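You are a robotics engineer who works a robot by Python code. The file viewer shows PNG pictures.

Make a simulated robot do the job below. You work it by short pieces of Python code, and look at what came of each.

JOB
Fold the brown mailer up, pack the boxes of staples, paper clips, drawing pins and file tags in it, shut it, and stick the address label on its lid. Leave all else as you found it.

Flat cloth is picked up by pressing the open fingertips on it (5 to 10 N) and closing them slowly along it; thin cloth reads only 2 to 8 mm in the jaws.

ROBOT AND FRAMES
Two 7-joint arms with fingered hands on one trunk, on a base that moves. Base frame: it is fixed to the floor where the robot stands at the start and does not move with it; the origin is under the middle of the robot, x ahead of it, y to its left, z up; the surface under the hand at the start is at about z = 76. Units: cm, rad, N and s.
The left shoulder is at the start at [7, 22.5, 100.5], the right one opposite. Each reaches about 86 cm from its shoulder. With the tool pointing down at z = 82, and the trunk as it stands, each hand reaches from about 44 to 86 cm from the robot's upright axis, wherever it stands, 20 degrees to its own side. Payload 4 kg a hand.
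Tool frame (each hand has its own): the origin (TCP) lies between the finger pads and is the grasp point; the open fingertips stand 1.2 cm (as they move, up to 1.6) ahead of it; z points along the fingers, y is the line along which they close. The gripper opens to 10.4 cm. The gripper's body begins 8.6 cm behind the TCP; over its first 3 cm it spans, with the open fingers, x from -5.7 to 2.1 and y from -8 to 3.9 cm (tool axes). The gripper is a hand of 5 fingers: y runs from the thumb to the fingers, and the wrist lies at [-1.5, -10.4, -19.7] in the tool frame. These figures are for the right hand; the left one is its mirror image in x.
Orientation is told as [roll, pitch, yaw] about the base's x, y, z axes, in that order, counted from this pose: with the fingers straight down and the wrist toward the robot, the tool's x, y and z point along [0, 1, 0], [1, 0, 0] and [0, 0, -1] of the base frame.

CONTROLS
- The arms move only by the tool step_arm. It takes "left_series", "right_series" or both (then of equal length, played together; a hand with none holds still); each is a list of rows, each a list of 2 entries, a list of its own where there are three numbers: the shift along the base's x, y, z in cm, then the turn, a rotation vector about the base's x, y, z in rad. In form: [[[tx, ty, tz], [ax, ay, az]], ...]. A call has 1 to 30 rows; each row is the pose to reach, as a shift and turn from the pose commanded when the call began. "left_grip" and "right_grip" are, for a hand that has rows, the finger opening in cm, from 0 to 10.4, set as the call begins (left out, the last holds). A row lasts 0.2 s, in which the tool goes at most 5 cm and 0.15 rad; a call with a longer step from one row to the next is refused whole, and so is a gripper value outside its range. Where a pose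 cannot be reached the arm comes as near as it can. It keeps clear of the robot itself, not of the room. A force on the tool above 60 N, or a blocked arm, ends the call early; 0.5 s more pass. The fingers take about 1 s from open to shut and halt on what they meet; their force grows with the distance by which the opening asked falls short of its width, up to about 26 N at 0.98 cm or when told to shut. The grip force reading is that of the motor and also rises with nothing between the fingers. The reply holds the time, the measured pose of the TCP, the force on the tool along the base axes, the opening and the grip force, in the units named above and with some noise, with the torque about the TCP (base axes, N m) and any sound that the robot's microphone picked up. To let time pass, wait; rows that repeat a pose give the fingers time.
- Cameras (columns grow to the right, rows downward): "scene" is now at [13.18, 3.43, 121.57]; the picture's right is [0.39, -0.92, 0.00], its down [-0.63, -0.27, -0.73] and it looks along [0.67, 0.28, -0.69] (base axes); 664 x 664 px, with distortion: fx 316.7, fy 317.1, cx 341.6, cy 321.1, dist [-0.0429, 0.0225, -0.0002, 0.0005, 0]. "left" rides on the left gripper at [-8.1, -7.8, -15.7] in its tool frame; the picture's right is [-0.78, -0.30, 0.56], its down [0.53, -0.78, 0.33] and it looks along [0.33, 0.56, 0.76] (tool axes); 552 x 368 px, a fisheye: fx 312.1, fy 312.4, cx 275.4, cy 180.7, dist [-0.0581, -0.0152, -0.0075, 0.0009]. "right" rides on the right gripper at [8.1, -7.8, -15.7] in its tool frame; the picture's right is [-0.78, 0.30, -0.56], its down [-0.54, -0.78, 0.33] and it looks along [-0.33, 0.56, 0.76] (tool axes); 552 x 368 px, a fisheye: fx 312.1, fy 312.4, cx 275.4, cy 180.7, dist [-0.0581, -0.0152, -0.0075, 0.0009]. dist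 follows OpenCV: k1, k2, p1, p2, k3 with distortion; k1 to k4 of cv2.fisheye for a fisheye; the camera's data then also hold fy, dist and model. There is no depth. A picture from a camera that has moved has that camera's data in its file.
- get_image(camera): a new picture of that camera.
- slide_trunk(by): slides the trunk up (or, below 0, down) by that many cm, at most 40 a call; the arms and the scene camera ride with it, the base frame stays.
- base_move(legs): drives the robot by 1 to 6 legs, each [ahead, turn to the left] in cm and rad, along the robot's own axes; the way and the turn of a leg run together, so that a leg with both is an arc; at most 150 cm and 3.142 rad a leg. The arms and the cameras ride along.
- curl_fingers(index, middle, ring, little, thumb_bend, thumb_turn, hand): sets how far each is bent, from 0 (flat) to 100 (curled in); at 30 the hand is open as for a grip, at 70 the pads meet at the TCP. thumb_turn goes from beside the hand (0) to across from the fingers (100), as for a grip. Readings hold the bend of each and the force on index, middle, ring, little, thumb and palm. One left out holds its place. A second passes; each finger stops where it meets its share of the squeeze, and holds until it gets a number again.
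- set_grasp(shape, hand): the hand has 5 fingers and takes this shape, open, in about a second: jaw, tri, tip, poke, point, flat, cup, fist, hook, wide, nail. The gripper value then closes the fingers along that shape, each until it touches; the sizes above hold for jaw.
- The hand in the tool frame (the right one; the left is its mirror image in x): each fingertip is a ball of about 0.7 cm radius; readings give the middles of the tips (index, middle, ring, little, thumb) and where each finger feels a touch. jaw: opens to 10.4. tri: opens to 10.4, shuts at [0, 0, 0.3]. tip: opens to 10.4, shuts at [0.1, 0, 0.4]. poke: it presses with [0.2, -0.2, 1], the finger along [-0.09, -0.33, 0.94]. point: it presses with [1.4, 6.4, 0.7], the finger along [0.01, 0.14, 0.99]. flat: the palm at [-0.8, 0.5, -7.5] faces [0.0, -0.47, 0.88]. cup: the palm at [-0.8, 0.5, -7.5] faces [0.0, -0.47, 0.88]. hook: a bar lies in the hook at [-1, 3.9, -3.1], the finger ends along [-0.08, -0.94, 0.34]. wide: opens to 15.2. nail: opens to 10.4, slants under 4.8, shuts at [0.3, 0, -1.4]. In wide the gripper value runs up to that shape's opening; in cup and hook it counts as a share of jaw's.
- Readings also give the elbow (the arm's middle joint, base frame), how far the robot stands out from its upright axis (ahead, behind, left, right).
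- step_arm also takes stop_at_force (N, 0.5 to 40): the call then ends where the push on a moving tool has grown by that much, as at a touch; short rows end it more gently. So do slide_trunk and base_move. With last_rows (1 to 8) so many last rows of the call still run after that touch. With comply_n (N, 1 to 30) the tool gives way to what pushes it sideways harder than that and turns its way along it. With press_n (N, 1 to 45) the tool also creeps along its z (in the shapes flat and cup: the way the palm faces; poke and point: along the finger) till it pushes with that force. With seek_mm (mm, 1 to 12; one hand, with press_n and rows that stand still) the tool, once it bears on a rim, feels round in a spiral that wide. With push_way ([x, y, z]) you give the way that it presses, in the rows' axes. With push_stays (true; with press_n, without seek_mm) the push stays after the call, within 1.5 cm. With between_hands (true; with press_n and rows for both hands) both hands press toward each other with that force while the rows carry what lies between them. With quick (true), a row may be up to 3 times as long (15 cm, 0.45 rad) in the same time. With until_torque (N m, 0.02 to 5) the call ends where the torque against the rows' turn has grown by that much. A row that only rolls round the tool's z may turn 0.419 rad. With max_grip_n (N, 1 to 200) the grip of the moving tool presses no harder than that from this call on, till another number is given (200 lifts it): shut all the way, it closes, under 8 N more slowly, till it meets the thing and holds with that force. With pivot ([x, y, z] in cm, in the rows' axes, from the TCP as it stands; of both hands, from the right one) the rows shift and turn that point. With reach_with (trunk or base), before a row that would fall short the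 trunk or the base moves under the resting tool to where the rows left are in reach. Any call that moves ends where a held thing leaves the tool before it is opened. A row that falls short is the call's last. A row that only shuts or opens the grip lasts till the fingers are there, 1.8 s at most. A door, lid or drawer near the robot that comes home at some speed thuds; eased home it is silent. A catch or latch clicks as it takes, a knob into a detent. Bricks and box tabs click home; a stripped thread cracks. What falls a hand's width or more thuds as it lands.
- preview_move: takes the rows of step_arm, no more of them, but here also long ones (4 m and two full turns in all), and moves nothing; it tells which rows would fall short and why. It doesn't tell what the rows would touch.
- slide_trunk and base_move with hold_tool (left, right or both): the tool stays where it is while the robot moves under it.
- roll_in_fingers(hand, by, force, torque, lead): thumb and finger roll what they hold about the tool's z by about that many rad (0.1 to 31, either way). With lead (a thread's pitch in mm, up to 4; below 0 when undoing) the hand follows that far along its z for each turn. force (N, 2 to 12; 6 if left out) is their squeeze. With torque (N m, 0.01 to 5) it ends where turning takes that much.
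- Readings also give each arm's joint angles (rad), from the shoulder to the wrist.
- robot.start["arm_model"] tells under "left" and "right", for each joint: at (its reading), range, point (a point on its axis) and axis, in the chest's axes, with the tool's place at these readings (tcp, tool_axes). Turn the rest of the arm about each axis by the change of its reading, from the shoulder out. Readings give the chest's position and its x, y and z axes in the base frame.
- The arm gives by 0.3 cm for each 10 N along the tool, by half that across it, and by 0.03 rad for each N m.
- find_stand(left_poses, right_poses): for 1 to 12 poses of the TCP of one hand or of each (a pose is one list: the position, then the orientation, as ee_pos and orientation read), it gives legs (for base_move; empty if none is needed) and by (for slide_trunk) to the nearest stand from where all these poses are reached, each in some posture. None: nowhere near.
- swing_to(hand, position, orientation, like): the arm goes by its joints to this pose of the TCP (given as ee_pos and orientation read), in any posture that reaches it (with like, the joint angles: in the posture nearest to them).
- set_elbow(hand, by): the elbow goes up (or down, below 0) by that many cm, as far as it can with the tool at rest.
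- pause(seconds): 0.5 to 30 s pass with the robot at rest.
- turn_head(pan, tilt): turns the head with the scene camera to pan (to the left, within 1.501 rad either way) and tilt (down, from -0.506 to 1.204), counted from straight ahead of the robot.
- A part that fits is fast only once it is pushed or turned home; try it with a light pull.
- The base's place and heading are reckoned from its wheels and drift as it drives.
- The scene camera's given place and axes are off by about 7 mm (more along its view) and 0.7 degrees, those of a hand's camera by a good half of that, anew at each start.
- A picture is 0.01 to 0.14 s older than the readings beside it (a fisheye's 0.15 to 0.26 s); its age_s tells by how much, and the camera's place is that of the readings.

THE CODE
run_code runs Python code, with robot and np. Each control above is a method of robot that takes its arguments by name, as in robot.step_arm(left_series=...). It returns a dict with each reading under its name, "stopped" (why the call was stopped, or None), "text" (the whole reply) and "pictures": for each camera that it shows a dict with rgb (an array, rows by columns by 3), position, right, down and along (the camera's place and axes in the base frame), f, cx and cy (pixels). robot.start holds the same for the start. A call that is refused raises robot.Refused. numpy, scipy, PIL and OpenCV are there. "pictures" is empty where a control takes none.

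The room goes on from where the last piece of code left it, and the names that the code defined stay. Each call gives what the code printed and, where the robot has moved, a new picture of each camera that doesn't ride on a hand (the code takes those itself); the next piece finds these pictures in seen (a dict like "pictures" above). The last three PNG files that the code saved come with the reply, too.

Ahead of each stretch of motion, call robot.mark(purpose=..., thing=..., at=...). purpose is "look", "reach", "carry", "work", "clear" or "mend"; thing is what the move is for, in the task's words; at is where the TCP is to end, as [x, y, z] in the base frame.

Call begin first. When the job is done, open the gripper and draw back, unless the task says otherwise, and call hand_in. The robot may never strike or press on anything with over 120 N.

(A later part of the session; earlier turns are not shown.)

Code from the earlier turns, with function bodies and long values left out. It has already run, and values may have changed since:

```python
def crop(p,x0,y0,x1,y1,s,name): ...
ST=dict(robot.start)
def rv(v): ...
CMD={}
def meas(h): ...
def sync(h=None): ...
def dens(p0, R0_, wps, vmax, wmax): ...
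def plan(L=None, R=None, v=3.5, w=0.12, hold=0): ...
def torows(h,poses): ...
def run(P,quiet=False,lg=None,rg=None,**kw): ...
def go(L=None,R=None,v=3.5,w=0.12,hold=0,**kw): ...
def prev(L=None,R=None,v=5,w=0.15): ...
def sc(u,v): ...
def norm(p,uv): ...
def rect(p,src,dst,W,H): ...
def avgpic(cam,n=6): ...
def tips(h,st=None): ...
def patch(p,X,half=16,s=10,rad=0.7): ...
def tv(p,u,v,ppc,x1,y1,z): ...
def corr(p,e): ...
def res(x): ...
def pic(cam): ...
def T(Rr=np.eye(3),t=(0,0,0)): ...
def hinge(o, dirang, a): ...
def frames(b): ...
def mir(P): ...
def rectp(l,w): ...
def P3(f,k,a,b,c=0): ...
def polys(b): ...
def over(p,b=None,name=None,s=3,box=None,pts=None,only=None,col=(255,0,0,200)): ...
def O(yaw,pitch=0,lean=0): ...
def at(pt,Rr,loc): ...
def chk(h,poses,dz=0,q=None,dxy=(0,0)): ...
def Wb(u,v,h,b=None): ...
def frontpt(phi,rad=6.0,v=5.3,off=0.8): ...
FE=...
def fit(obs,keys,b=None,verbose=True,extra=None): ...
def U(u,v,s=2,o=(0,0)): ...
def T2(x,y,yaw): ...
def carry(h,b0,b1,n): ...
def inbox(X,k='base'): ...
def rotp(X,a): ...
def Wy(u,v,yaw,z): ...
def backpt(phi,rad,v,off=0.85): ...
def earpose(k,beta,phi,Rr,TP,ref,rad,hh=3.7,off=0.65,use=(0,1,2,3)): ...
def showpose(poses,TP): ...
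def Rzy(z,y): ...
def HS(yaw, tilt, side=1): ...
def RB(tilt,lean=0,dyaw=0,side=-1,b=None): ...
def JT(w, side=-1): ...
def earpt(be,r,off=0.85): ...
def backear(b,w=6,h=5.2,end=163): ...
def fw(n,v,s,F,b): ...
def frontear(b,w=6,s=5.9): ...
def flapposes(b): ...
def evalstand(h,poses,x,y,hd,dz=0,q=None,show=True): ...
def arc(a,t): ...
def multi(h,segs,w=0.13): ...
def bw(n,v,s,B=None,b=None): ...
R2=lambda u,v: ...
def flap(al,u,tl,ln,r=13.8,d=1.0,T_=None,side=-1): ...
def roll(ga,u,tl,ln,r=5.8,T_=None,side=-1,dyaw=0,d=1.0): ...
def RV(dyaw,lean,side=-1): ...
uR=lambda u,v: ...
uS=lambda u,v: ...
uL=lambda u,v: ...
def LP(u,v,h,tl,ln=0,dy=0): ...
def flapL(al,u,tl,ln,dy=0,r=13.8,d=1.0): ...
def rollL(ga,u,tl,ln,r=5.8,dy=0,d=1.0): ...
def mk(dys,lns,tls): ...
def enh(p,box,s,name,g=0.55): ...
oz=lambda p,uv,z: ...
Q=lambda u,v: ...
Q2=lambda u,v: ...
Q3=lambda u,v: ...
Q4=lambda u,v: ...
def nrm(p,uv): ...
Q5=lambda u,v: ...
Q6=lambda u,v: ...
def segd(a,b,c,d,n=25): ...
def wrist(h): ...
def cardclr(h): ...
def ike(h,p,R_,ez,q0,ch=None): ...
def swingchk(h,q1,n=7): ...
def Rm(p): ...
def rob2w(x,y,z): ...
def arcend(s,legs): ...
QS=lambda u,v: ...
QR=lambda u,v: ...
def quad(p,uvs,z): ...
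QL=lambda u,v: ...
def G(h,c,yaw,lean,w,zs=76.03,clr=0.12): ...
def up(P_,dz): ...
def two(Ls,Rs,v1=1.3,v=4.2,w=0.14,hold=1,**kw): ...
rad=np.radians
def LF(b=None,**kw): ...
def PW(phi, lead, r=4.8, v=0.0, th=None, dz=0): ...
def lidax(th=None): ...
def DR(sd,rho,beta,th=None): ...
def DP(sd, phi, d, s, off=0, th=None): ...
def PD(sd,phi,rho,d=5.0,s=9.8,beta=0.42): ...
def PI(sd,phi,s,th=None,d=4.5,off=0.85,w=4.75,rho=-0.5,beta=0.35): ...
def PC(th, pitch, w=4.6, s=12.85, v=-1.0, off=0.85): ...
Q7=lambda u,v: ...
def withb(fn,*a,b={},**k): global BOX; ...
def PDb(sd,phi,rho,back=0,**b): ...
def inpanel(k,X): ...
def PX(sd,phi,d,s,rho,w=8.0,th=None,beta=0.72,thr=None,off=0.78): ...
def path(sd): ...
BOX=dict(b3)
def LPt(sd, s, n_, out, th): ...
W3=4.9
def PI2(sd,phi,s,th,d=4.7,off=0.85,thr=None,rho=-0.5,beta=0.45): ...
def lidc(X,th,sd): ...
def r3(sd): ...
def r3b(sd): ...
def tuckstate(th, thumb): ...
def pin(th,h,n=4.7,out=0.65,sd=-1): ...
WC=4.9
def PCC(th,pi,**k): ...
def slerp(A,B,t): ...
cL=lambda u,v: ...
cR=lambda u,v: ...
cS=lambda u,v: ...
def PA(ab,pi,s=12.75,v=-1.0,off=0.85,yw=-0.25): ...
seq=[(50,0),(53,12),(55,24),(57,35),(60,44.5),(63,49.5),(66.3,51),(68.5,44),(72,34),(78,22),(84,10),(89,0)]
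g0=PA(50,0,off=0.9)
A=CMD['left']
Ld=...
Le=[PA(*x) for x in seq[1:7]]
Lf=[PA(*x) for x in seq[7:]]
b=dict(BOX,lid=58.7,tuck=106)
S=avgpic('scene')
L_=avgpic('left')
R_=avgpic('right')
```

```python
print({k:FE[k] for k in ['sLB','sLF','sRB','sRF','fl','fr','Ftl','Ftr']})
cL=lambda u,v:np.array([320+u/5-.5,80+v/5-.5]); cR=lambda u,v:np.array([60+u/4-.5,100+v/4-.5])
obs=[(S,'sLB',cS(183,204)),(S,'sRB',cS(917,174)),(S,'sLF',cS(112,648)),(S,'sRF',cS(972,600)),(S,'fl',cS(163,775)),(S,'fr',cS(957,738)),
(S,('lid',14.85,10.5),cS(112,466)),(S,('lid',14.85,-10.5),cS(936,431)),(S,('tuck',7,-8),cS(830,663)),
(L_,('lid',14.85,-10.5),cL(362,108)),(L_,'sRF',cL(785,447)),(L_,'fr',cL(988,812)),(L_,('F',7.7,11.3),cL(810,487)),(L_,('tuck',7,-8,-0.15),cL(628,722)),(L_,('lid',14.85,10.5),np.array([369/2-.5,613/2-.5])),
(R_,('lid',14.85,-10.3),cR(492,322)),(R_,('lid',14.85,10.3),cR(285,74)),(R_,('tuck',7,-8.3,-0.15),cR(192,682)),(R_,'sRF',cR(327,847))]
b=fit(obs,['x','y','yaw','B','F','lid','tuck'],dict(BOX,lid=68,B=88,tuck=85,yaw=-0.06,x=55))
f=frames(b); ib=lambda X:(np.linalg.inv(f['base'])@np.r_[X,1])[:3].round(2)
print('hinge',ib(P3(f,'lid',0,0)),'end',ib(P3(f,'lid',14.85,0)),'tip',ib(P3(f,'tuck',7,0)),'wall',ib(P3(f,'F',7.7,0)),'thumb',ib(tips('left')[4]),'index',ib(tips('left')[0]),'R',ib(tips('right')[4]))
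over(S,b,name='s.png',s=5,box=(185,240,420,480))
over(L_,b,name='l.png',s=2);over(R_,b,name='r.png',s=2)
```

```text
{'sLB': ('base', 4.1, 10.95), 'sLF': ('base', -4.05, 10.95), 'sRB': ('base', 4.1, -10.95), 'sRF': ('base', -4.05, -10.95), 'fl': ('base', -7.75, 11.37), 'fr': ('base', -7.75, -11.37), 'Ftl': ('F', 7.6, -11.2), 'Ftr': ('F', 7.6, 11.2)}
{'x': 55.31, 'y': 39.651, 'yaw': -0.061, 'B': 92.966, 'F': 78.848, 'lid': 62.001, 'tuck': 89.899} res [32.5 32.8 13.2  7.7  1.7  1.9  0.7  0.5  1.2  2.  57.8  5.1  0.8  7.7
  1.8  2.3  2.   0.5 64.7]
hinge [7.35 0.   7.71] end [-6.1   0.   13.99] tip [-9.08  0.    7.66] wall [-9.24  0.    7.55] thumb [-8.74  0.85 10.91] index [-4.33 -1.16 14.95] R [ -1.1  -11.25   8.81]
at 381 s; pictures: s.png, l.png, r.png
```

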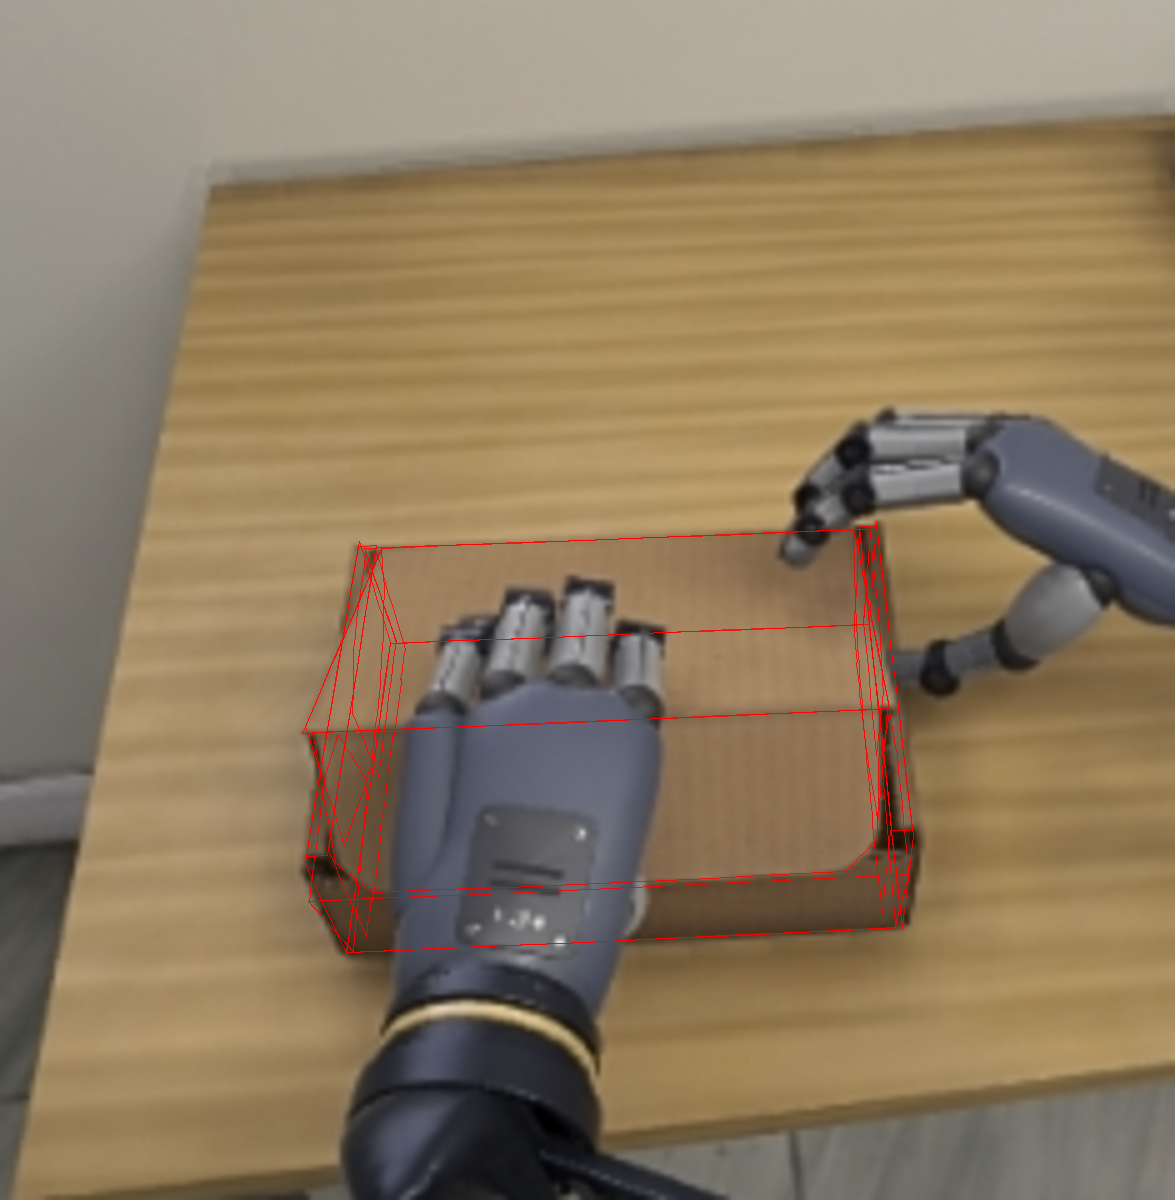

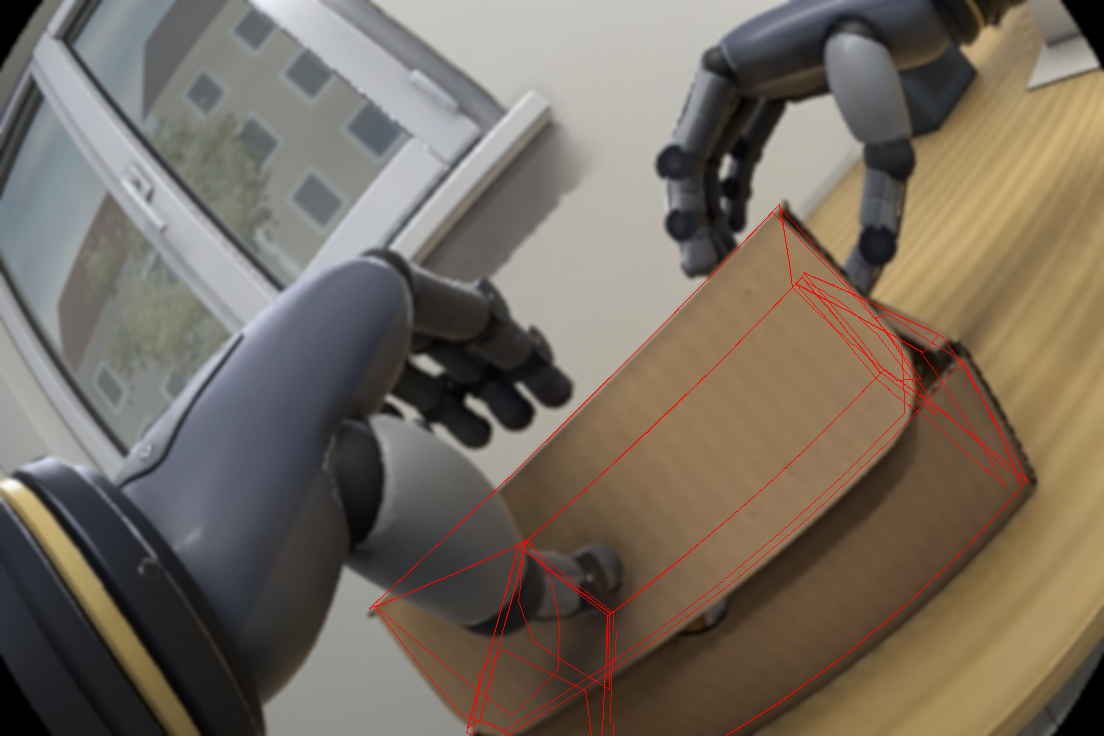

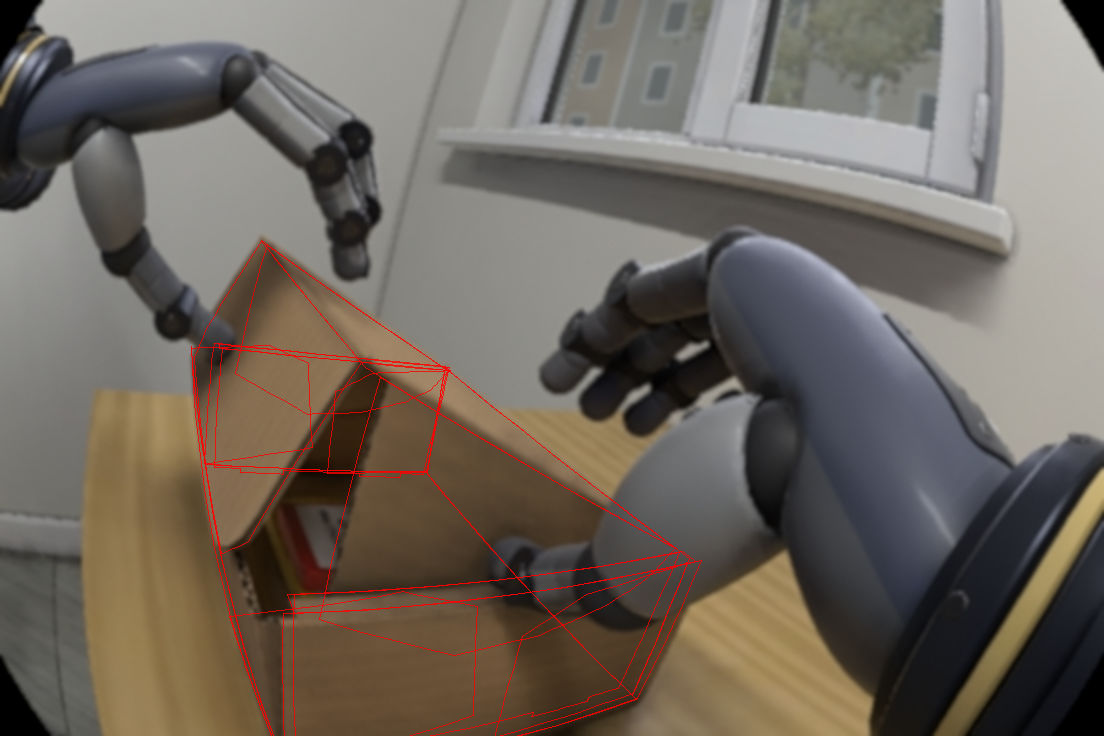

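```python
wLB,wRB,wLF,wRF=('base',7.65,11.6,7.8),('base',7.65,-11.6,7.8),('base',-7.65,11.6,7.8),('base',-7.65,-11.6,7.8)
obs=[(S,wLB,cS(183,204)),(S,wRB,cS(917,174)),(S,wLF,cS(112,648)),(S,wRF,cS(972,600)),(S,'fl',cS(163,775)),(S,'fr',cS(957,738)),
(S,('lid',14.85,10.5),cS(112,466)),(S,('lid',14.85,-10.5),cS(936,431)),(S,('tuck',7,-8),cS(830,663)),(S,('F',7.7,11.2),cS(955,628)),(S,('F',7.7,-11.2),cS(120,672)),
(L_,('lid',14.85,-10.5),cL(362,108)),(L_,wRF,cL(785,447)),(L_,'fr',cL(988,812)),(L_,('F',7.7,11.2),cL(805,490)),(L_,('tuck',7,-8,-0.15),cL(628,722)),(L_,('lid',14.85,10.5),np.array([369/2-.5,613/2-.5])),
(R_,('lid',14.85,-10.3),cR(492,322)),(R_,('lid',14.85,10.3),cR(285,74)),(R_,('tuck',7,-8.3,-0.15),cR(192,682)),(R_,wRF,cR(327,847)),(R_,('F',7.7,11.0),cR(272,832))]
b=fit(obs,['x','y','yaw','B','F','lid','tuck'],dict(BOX,lid=63,B=90,tuck=88,yaw=-0.06,x=55))
f=frames(b)
print('hinge',ib(P3(f,'lid',0,0)),'end',ib(P3(f,'lid',14.85,0)),'tip',ib(P3(f,'tuck',7,0)),'wall',ib(P3(f,'F',7.7,0)),'thumb',ib(tips('left')[4]),'index',ib(tips('left')[0]),'R',ib(tips('right')[4]))
over(R_,b,name='r.png',s=4,box=(60,100,280,368)); over(L_,b,name='l.png',s=4,box=(260,80,540,368))
print(robot.get_image(camera='scene')['text'][:100])
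```

```text
{'x': 55.089, 'y': 39.58, 'yaw': -0.06, 'B': 91.556, 'F': 86.064, 'lid': 63.371, 'tuck': 89.903} res [0.3 0.3 0.3 1.7 2.  1.4 0.3 0.2 1.7 1.1 0.4 1.2 4.1 3.2 6.4 8.9 2.2 2.6
 1.9 1.1 3.9 5.7]
hinge [7.54 0.   7.72] end [-5.91  0.   14.01] tip [-8.89  0.    7.67] wall [-8.28  0.    7.68] thumb [-8.52  0.94 10.91] index [-4.12 -1.07 14.95] R [ -0.89 -11.16   8.81]
taken
at 381 s; pictures: r.png, l.png
```

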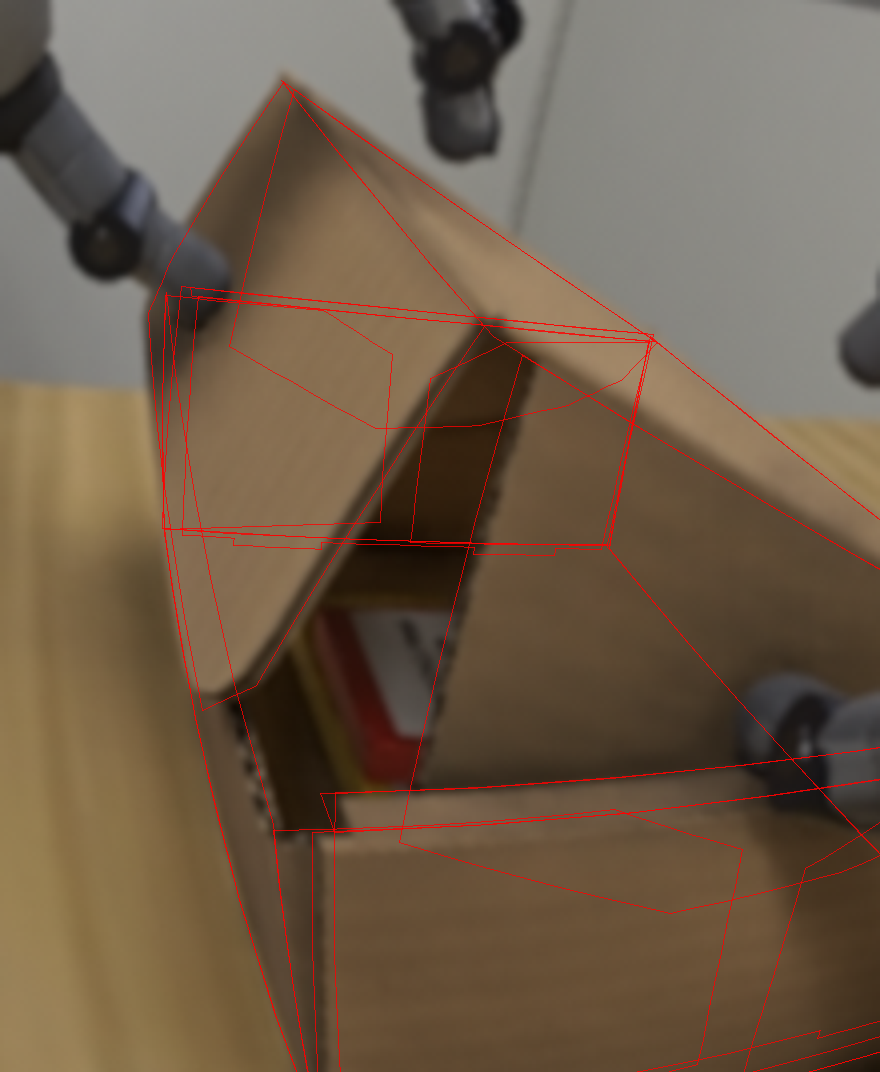

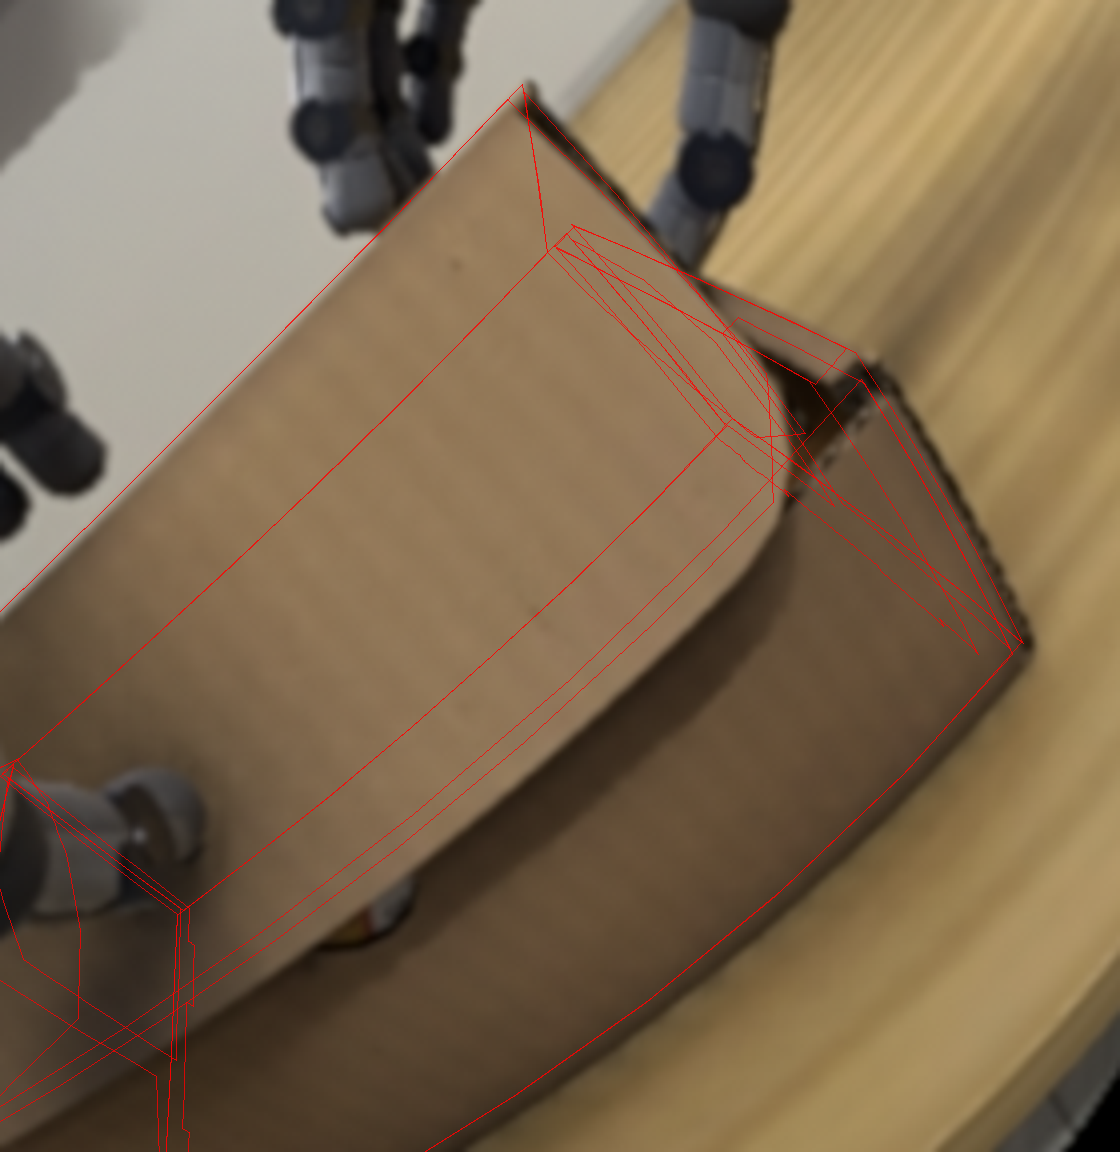

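```python
BOX.update(b)
thL=np.array(ST['left_fingertips'][4]); X0=inpanel('tuck',tips('left')[4])[0]; print('thumb in tuck',X0)
pL,RL=meas('left'); dB=BOX['B']-90; ab0=BOX['lid']+dB; ph0=BOX['tuck']; vax=lidax()[2]
def PT(ab,ph,dpi):   # thumb rolling on the tuck
    r_=X0[0]-0.7*rad((ab+ph)-(ab0+ph0)-dpi)
    return at(P3(LF(lid=ab-dB,tuck=ph),'tuck',r_,X0[1],X0[2]),rv(-vax*rad(dpi))@RL,thL)
sq=[(61,91,0),(59,99,2),(59.5,109,4),(64,109,3),(69.5,105,-7)]
for ab,ph,dp in sq:
    p,Rr=PT(ab,ph,dp); TP=np.array(ST['left_fingertips'])@Rr.T+p; tip=inbox(P3(LF(lid=ab-dB,tuck=ph),'tuck',7,0))[0]
    print(ab,ph,'tip',tip[[0,2]],'thumb',inbox(TP[4])[0],'index',lidc(TP[0],ab-dB,1)[0][:2],p.round(1))
Lg=[PT(*x) for x in sq]
t=prev(Lg); assert 'short' not in t
robot.mark(purpose='mend',thing='mailer tuck flap',at=Lg[2][0].round(1).tolist())
sync('right'); r=go(R=[CMD['right']],hold=2,press_n=15,push_way=[0,0,-1],push_stays=True)
sync('left'); r=go(Lg[:3],v=0.6,w=0.06)
print(inbox(tips('left')).round(1).tolist(),ST['left_touch'],ST['right_ft_force'],ST['right_finger forces'],inbox(tips('right')[4]))
S=pic('scene'); L_=pic('left');R_=pic('right')
b=dict(BOX,lid=59.5-dB,tuck=109)
over(S,b,name='s.png',s=5,box=(185,240,420,480))
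over(R_,b,name='r.png',s=4,box=(60,100,280,368)); over(L_,b,name='l.png',s=2)
```

```text
thumb in tuck [ 3.92  0.94 -1.05]
61 91 tip [-8.73  8.74] thumb [-8.23  0.94 11.92] index [13.9 -1.7] [48.9 40.1 90.4]
59 99 tip [-7.81  8.88] thumb [-7.63  0.94 12.14] index [13.8 -1.8] [49.4 40.  90.7]
59.5 109 tip [-6.65  8.39] thumb [-7.04  0.94 11.74] index [13.3 -1.9] [49.9 40.  90.4]
64 109 tip [-6.66  7.28] thumb [-7.3   0.94 10.65] index [12.7 -1.8] [49.7 40.  89.2]
69.5 105 tip [-7.04  5.95] thumb [-7.76  0.94  9.44] index [11.6 -1.2] [49.6 40.  87.7]
every row is in reach
left fingertips at the last pose, as now bent (base frame): [[52.0, 38.6, 89.1], [52.5, 40.2, 89.4], [52.6, 41.8, 89.9], [52.2, 43.2, 91.3], [47.3, 40.9, 85.6]]
t=382.3 stopped=None
 r p=[55.09, 29.66, 87.08] o=[0.547, -0.777, 0.743] F=[0.4, -3.1, 11.0] T=[-0.17, 0.11, 0.07] w=4.84 ff=[0.0, 0.0, 0.1, 0.1, 14.6, 0.0] q=[0.42, 0.78, -0.77, 1.63, 2.47, -0.61, -1.29]
 ! right joints allow a turn about the tool's z of: [1.222, -2.443]
t=383.8 stopped=None
 l p=[49.85, 39.77, 90.48] o=[0.261, -0.807, -0.36] F=[-3.8, 1.4, 0.3] T=[0.08, 0.14, 0.04] w=4.87 ff=[0.1, 0.0, 0.0, 0.0, 4.4, 0.1] q=[0.56, 0.51, -1.46, 2.22, -0.82, -1.44, 1.2]
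 ! left joints allow a turn about the tool's z of: [3.84, -1.571]
[[-2.9, -1.3, 16.2], [-2.7, 0.4, 16.5], [-2.8, 1.9, 17.0], [-3.4, 3.2, 18.3], [-7.2, 0.6, 11.7]] [None, None, None, None, [-0.02, -3.41, 1.07]] [0.1, -2.1, 14.9] [0.0, 0.1, 0.0, 0.0, 16.4, 0.0] [[ -0.84 -10.96   8.67]]
at 384 s; pictures: scene, s.png, r.png, l.png
```

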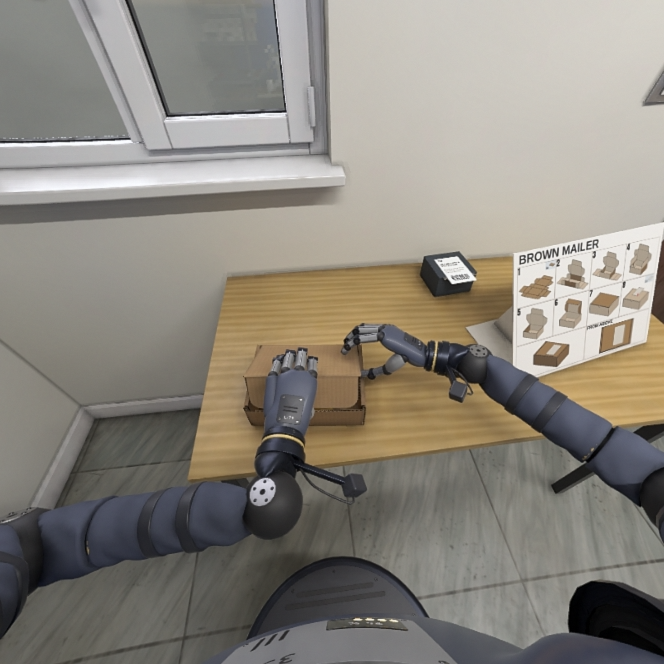

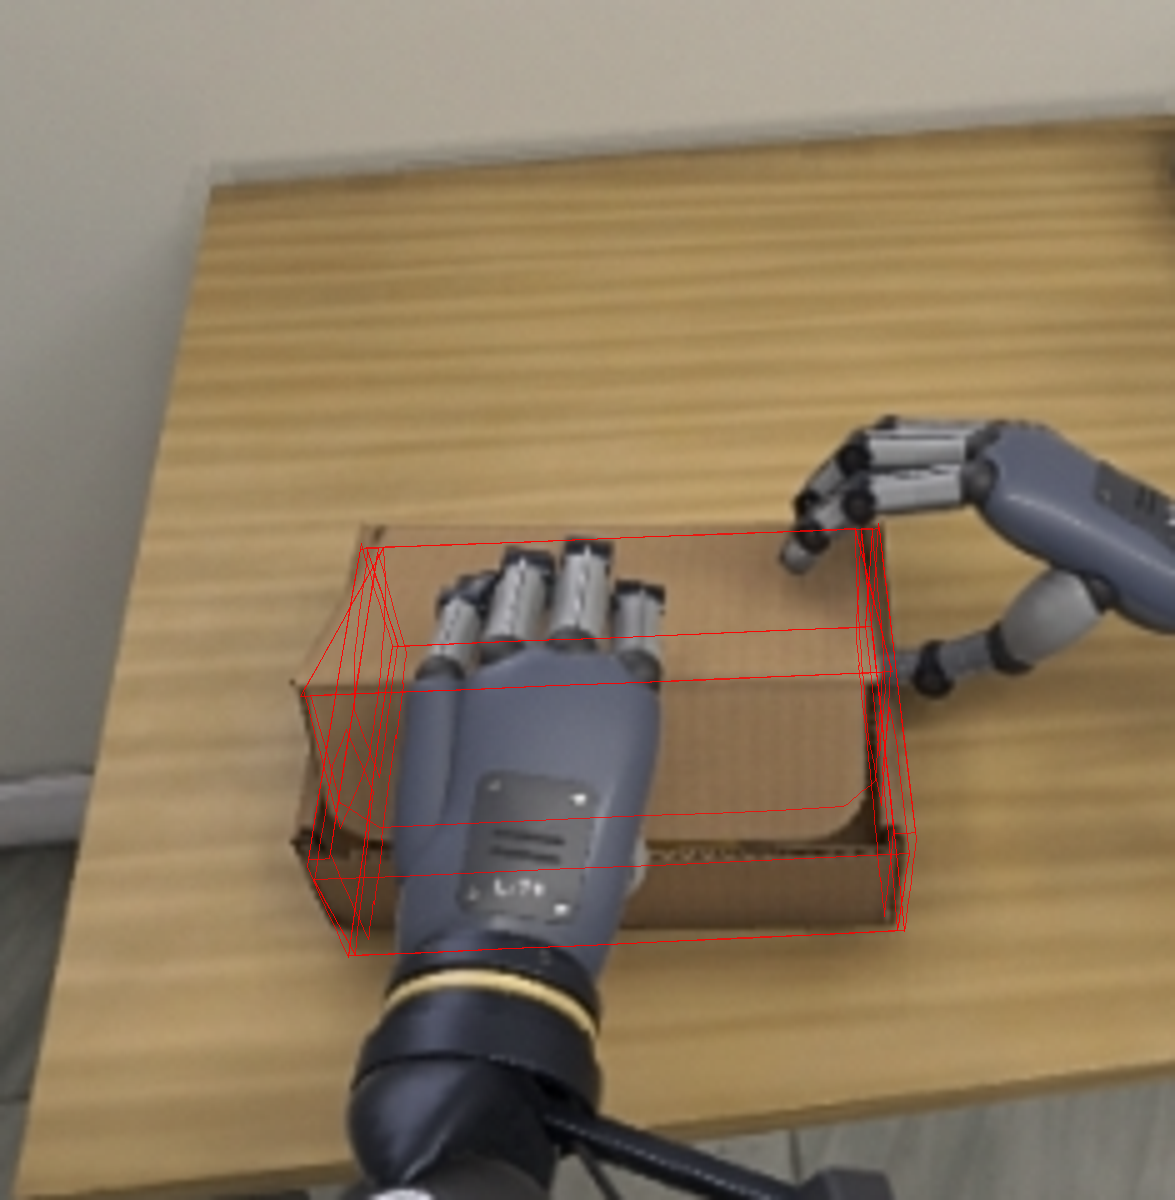

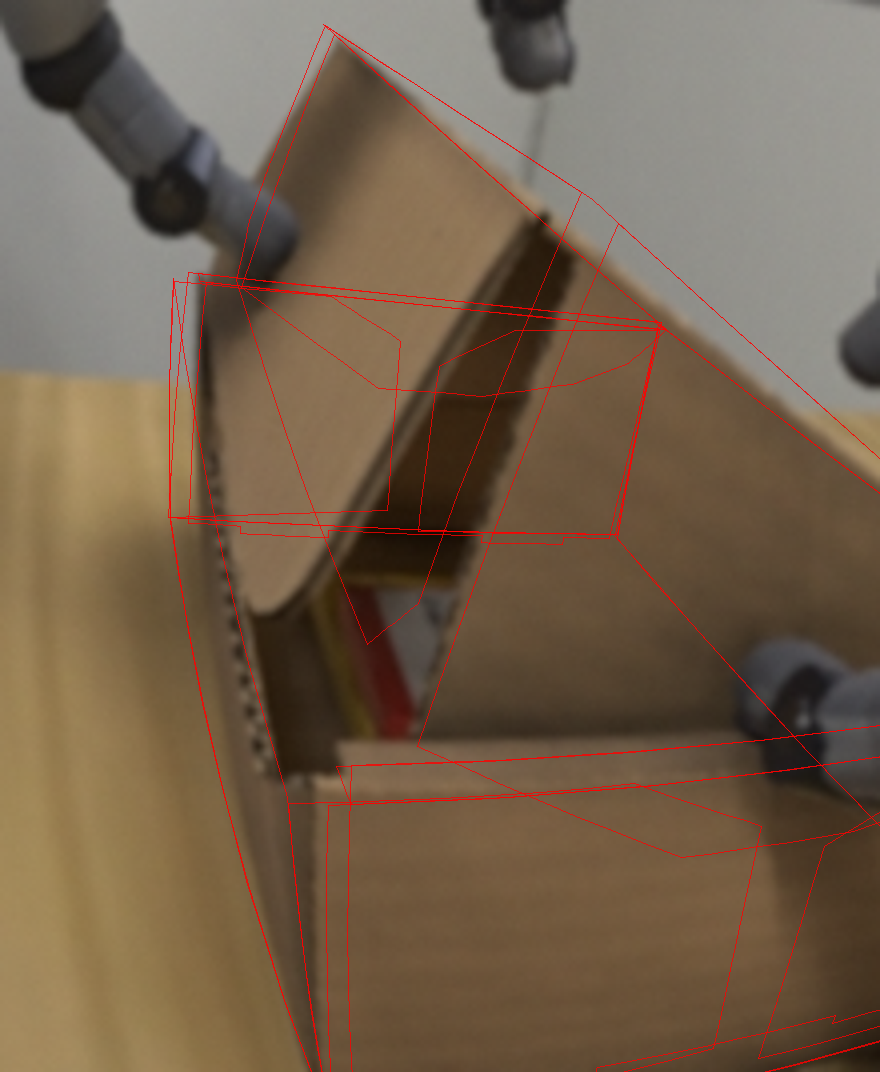

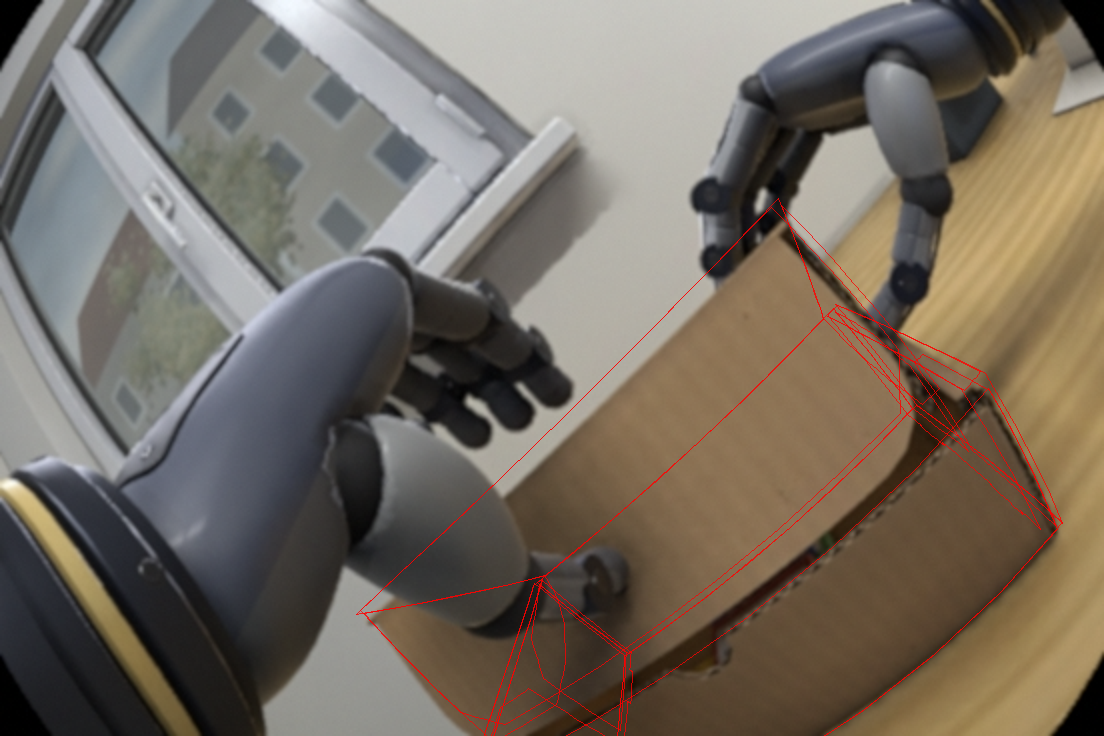

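```python
S=avgpic('scene'); L_=avgpic('left');R_=avgpic('right')
crop(L_,320,100,540,368,4,'l.png'); crop(R_,60,100,280,368,4,'r.png'); crop(S,230,320,390,450,7,'s.png')
```

```text
at 384 s; pictures: l.png, r.png, s.png
```

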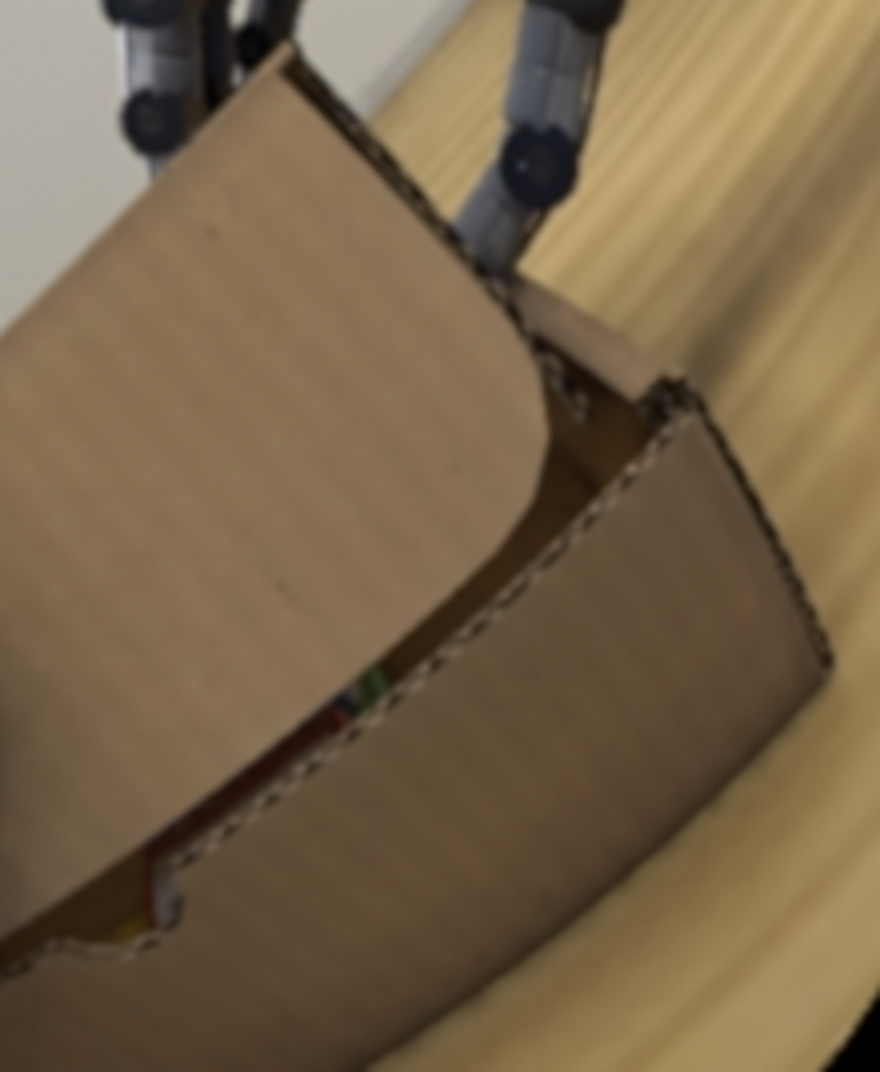

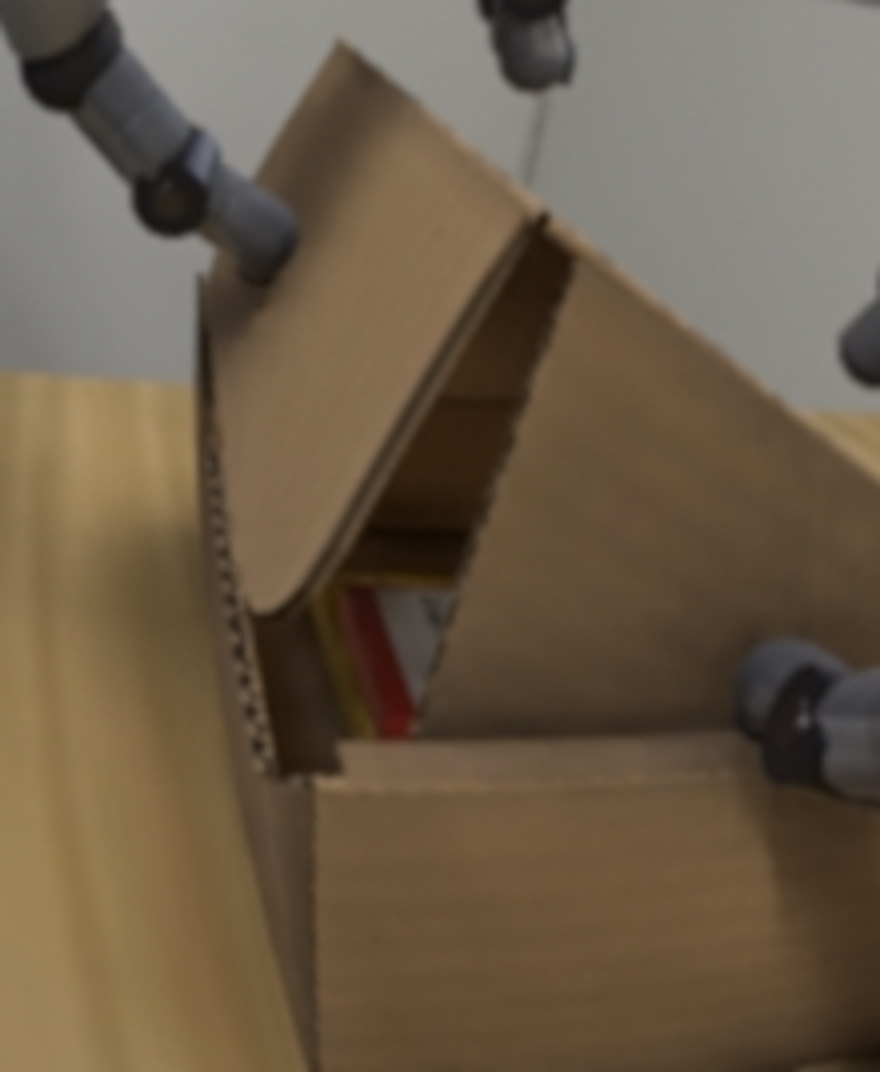

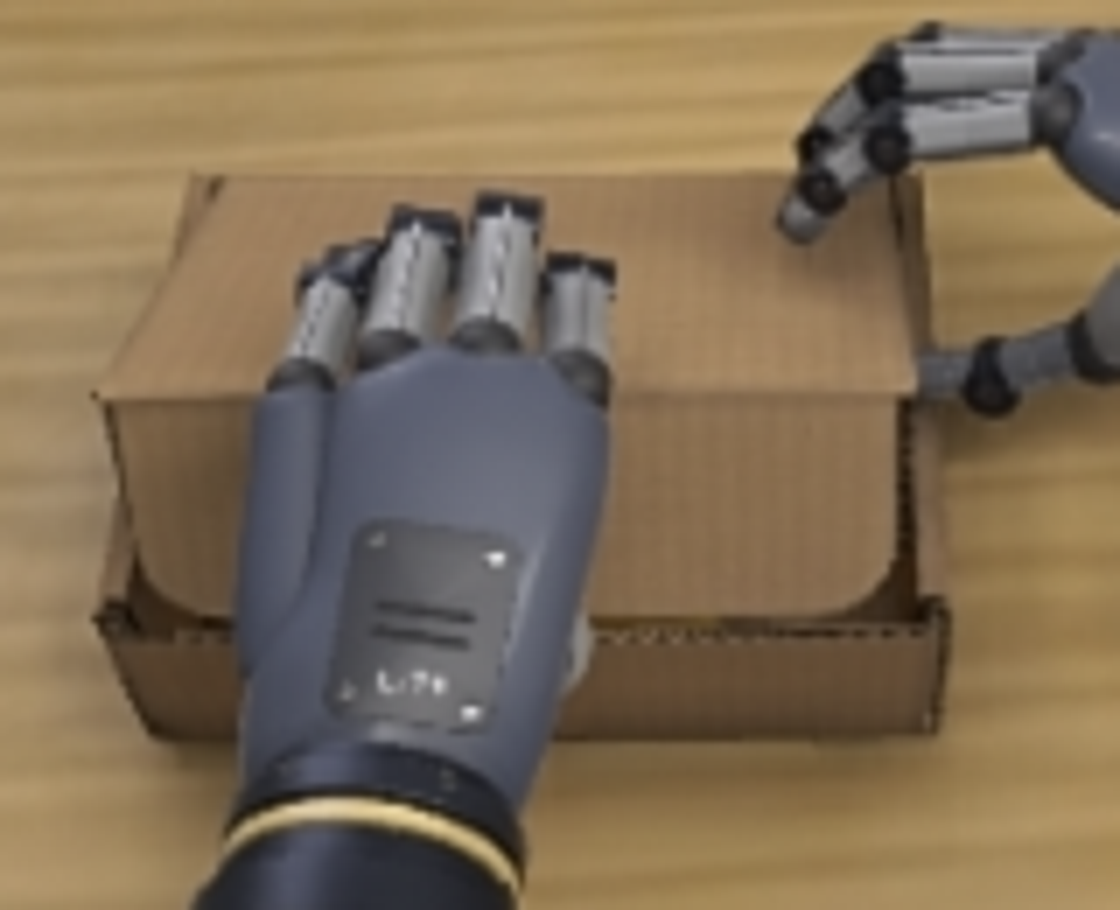

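```python
cL=lambda u,v:np.array([320+u/4-.5,100+v/4-.5])
obs=[(S,wLB,cS(193,174)),(S,wRB,cS(920,175)),(S,wLF,cS(97,607)),(S,wRF,cS(947,598)),(S,'fl',cS(150,737)),(S,'fr',cS(935,735)),
(S,('lid',14.85,10.5),cS(97,397)),(S,('lid',14.85,-10.5),cS(917,397)),(S,('tuck',7,-8),cS(822,614)),(S,('F',7.7,11.2),cS(932,626)),(S,('F',7.7,-11.2),cS(108,632)),
(L_,('lid',14.85,-10.5),cL(293,48)),(L_,wRF,cL(675,378)),(L_,'fr',cL(830,668)),(L_,('F',7.7,11.2),cL(690,412)),(L_,('tuck',7,-8,-0.15),cL(497,555)),
(R_,('lid',14.85,-10.3),cR(540,218)),(R_,('lid',14.85,10.3),cR(340,42)),(R_,('tuck',7,-8.3,-0.15),cR(250,605)),(R_,wRF,cR(318,786)),(R_,('F',7.7,11.0),cR(265,772)),(R_,('F',7.7,-11.2),cR(200,278))]
b=fit(obs,['x','y','yaw','B','F','lid','tuck'],dict(BOX,lid=60,tuck=98,yaw=-0.11))
f=frames(b)
print('hinge',ib(P3(f,'lid',0,0)),'end',ib(P3(f,'lid',14.85,0)),'tip',ib(P3(f,'tuck',7,0)),'wall',ib(P3(f,'F',7.7,0)),'thumb',ib(tips('left')[4]),'index',ib(tips('left')[0]),'R',ib(tips('right')[4]))
over(R_,b,name='r.png',s=4,box=(60,100,280,368))
```

```text
{'x': 55.524, 'y': 39.678, 'yaw': -0.111, 'B': 91.561, 'F': 85.519, 'lid': 60.056, 'tuck': 96.657} res [0.9 1.  0.9 2.4 2.1 1.8 0.8 1.  1.2 2.1 1.  2.4 3.5 2.1 3.3 5.8 1.4 0.6
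 0.4 2.  4.1 1.3]
hinge [ 7.54 -0.    7.72] end [-5.53 -0.   14.78] tip [-8.12 -0.    8.27] wall [-8.35 -0.    7.68] thumb [-7.59  0.09 11.73] index [-3.3  -1.6  16.18] R [ -0.7  -11.13   8.67]
at 384 s; pictures: r.png
```

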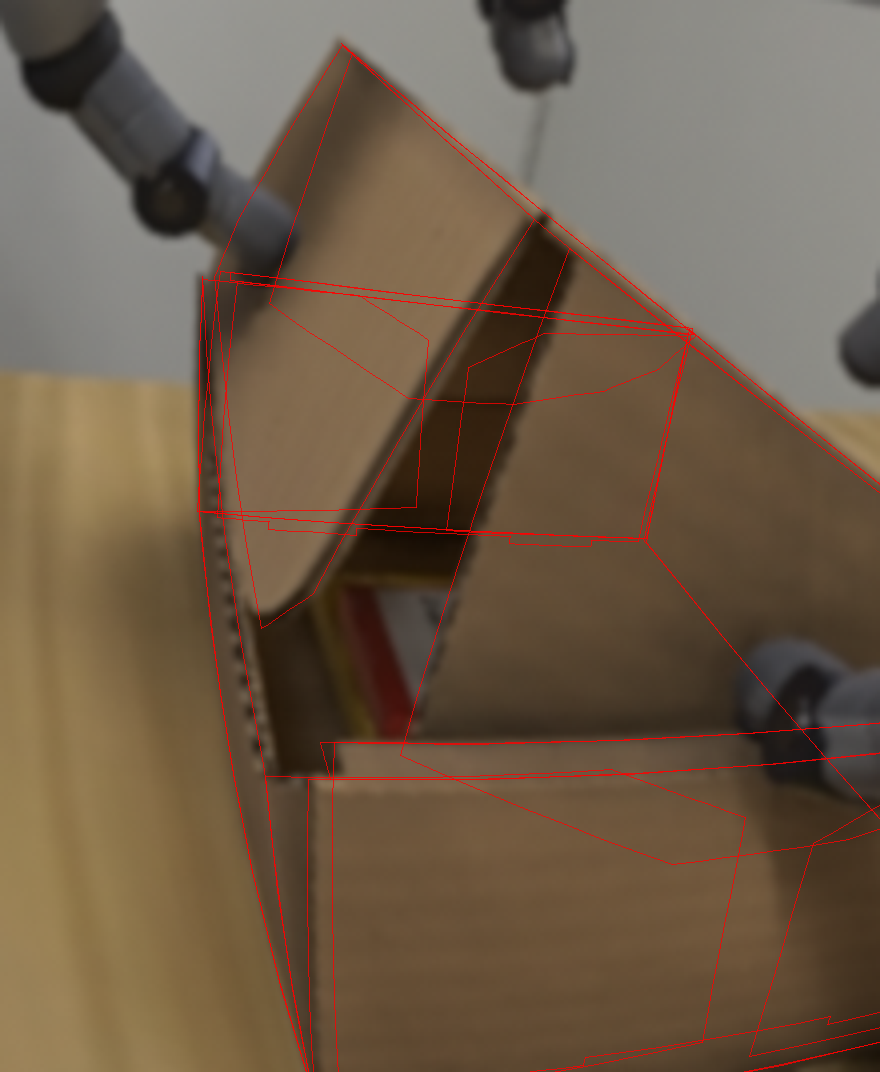

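```python
BOX.update(b)
thL=np.array(ST['left_fingertips'][4]); X0=inpanel('tuck',tips('left')[4])[0]; print('thumb in tuck',X0)
pL,RL=meas('left'); dB=BOX['B']-90; ab0=BOX['lid']+dB; ph0=BOX['tuck']; vax=lidax()[2]
off0=CMD['left'][0]-pL; print(off0)
sq=[(61.5,105,1),(63.5,108,0),(67,108,-4)]
for ab,ph,dp in sq:
    p,Rr=PT(ab,ph,dp); TP=np.array(ST['left_fingertips'])@Rr.T+p; tip=inbox(P3(LF(lid=ab-dB,tuck=ph),'tuck',7,0))[0]
    print(ab,ph,'tip',tip[[0,2]],'thumb',inbox(TP[4])[0],'index',lidc(TP[0],ab-dB,1)[0][:2],p.round(1))
Lg=[PT(*x) for x in sq]; Lg=[(p+off0,Rr) for p,Rr in Lg]
robot.mark(purpose='work',thing='mailer tuck flap',at=Lg[2][0].round(1).tolist())
r=go(Lg,v=0.6,w=0.06,stop_at_force=6)
print(inbox(tips('left')).round(1).tolist(),ST['left_touch'],ST['right_ft_force'],ST['right_finger forces'],inbox(tips('right')[4]))
S=pic('scene'); L_=pic('left');R_=pic('right')
b=dict(BOX,lid=67-dB,tuck=108)
over(S,b,name='s.png',s=7,box=(230,320,390,450))
over(R_,b,name='r.png',s=4,box=(60,100,280,368)); over(L_,b,name='l.png',s=2)
```

```text
thumb in tuck [ 3.6   0.09 -0.79]
[ 0.03338682  0.23834748 -0.10923616]
61.5 105 tip [-7.14  8.  ] thumb [-7.1   0.09 11.57] index [13.2 -2.4] [50.3 39.7 90.4]
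63.5 108 tip [-6.78  7.42] thumb [-7.04  0.09 11.06] index [12.7 -2.4] [50.4 39.7 89.8]
67 108 tip [-6.74  6.55] thumb [-7.21  0.09 10.25] index [12.  -2.2] [50.4 39.7 88.9]
t=385.1 stopped=None
 l p=[50.36, 39.85, 88.95] o=[0.233, -0.739, -0.344] F=[-3.8, 0.9, 2.4] T=[0.06, 0.12, 0.04] w=4.82 ff=[0.1, 0.0, 0.0, 0.0, 3.8, 0.1] q=[0.56, 0.51, -1.43, 2.2, -0.73, -1.42, 1.2]
 ! left joints allow a turn about the tool's z of: [3.84, -1.571]
[[-2.7, -1.5, 14.5], [-2.5, 0.2, 14.8], [-2.6, 1.7, 15.3], [-3.2, 3.0, 16.6], [-7.1, 0.2, 10.5]] [None, None, None, None, [-0.03, -2.77, 0.77]] [0.6, -1.5, 15.5] [0.1, 0.0, 0.0, 0.0, 17.0, 0.0] [[ -0.68 -11.37   8.49]]
at 386 s; pictures: scene, s.png, r.png, l.png
```

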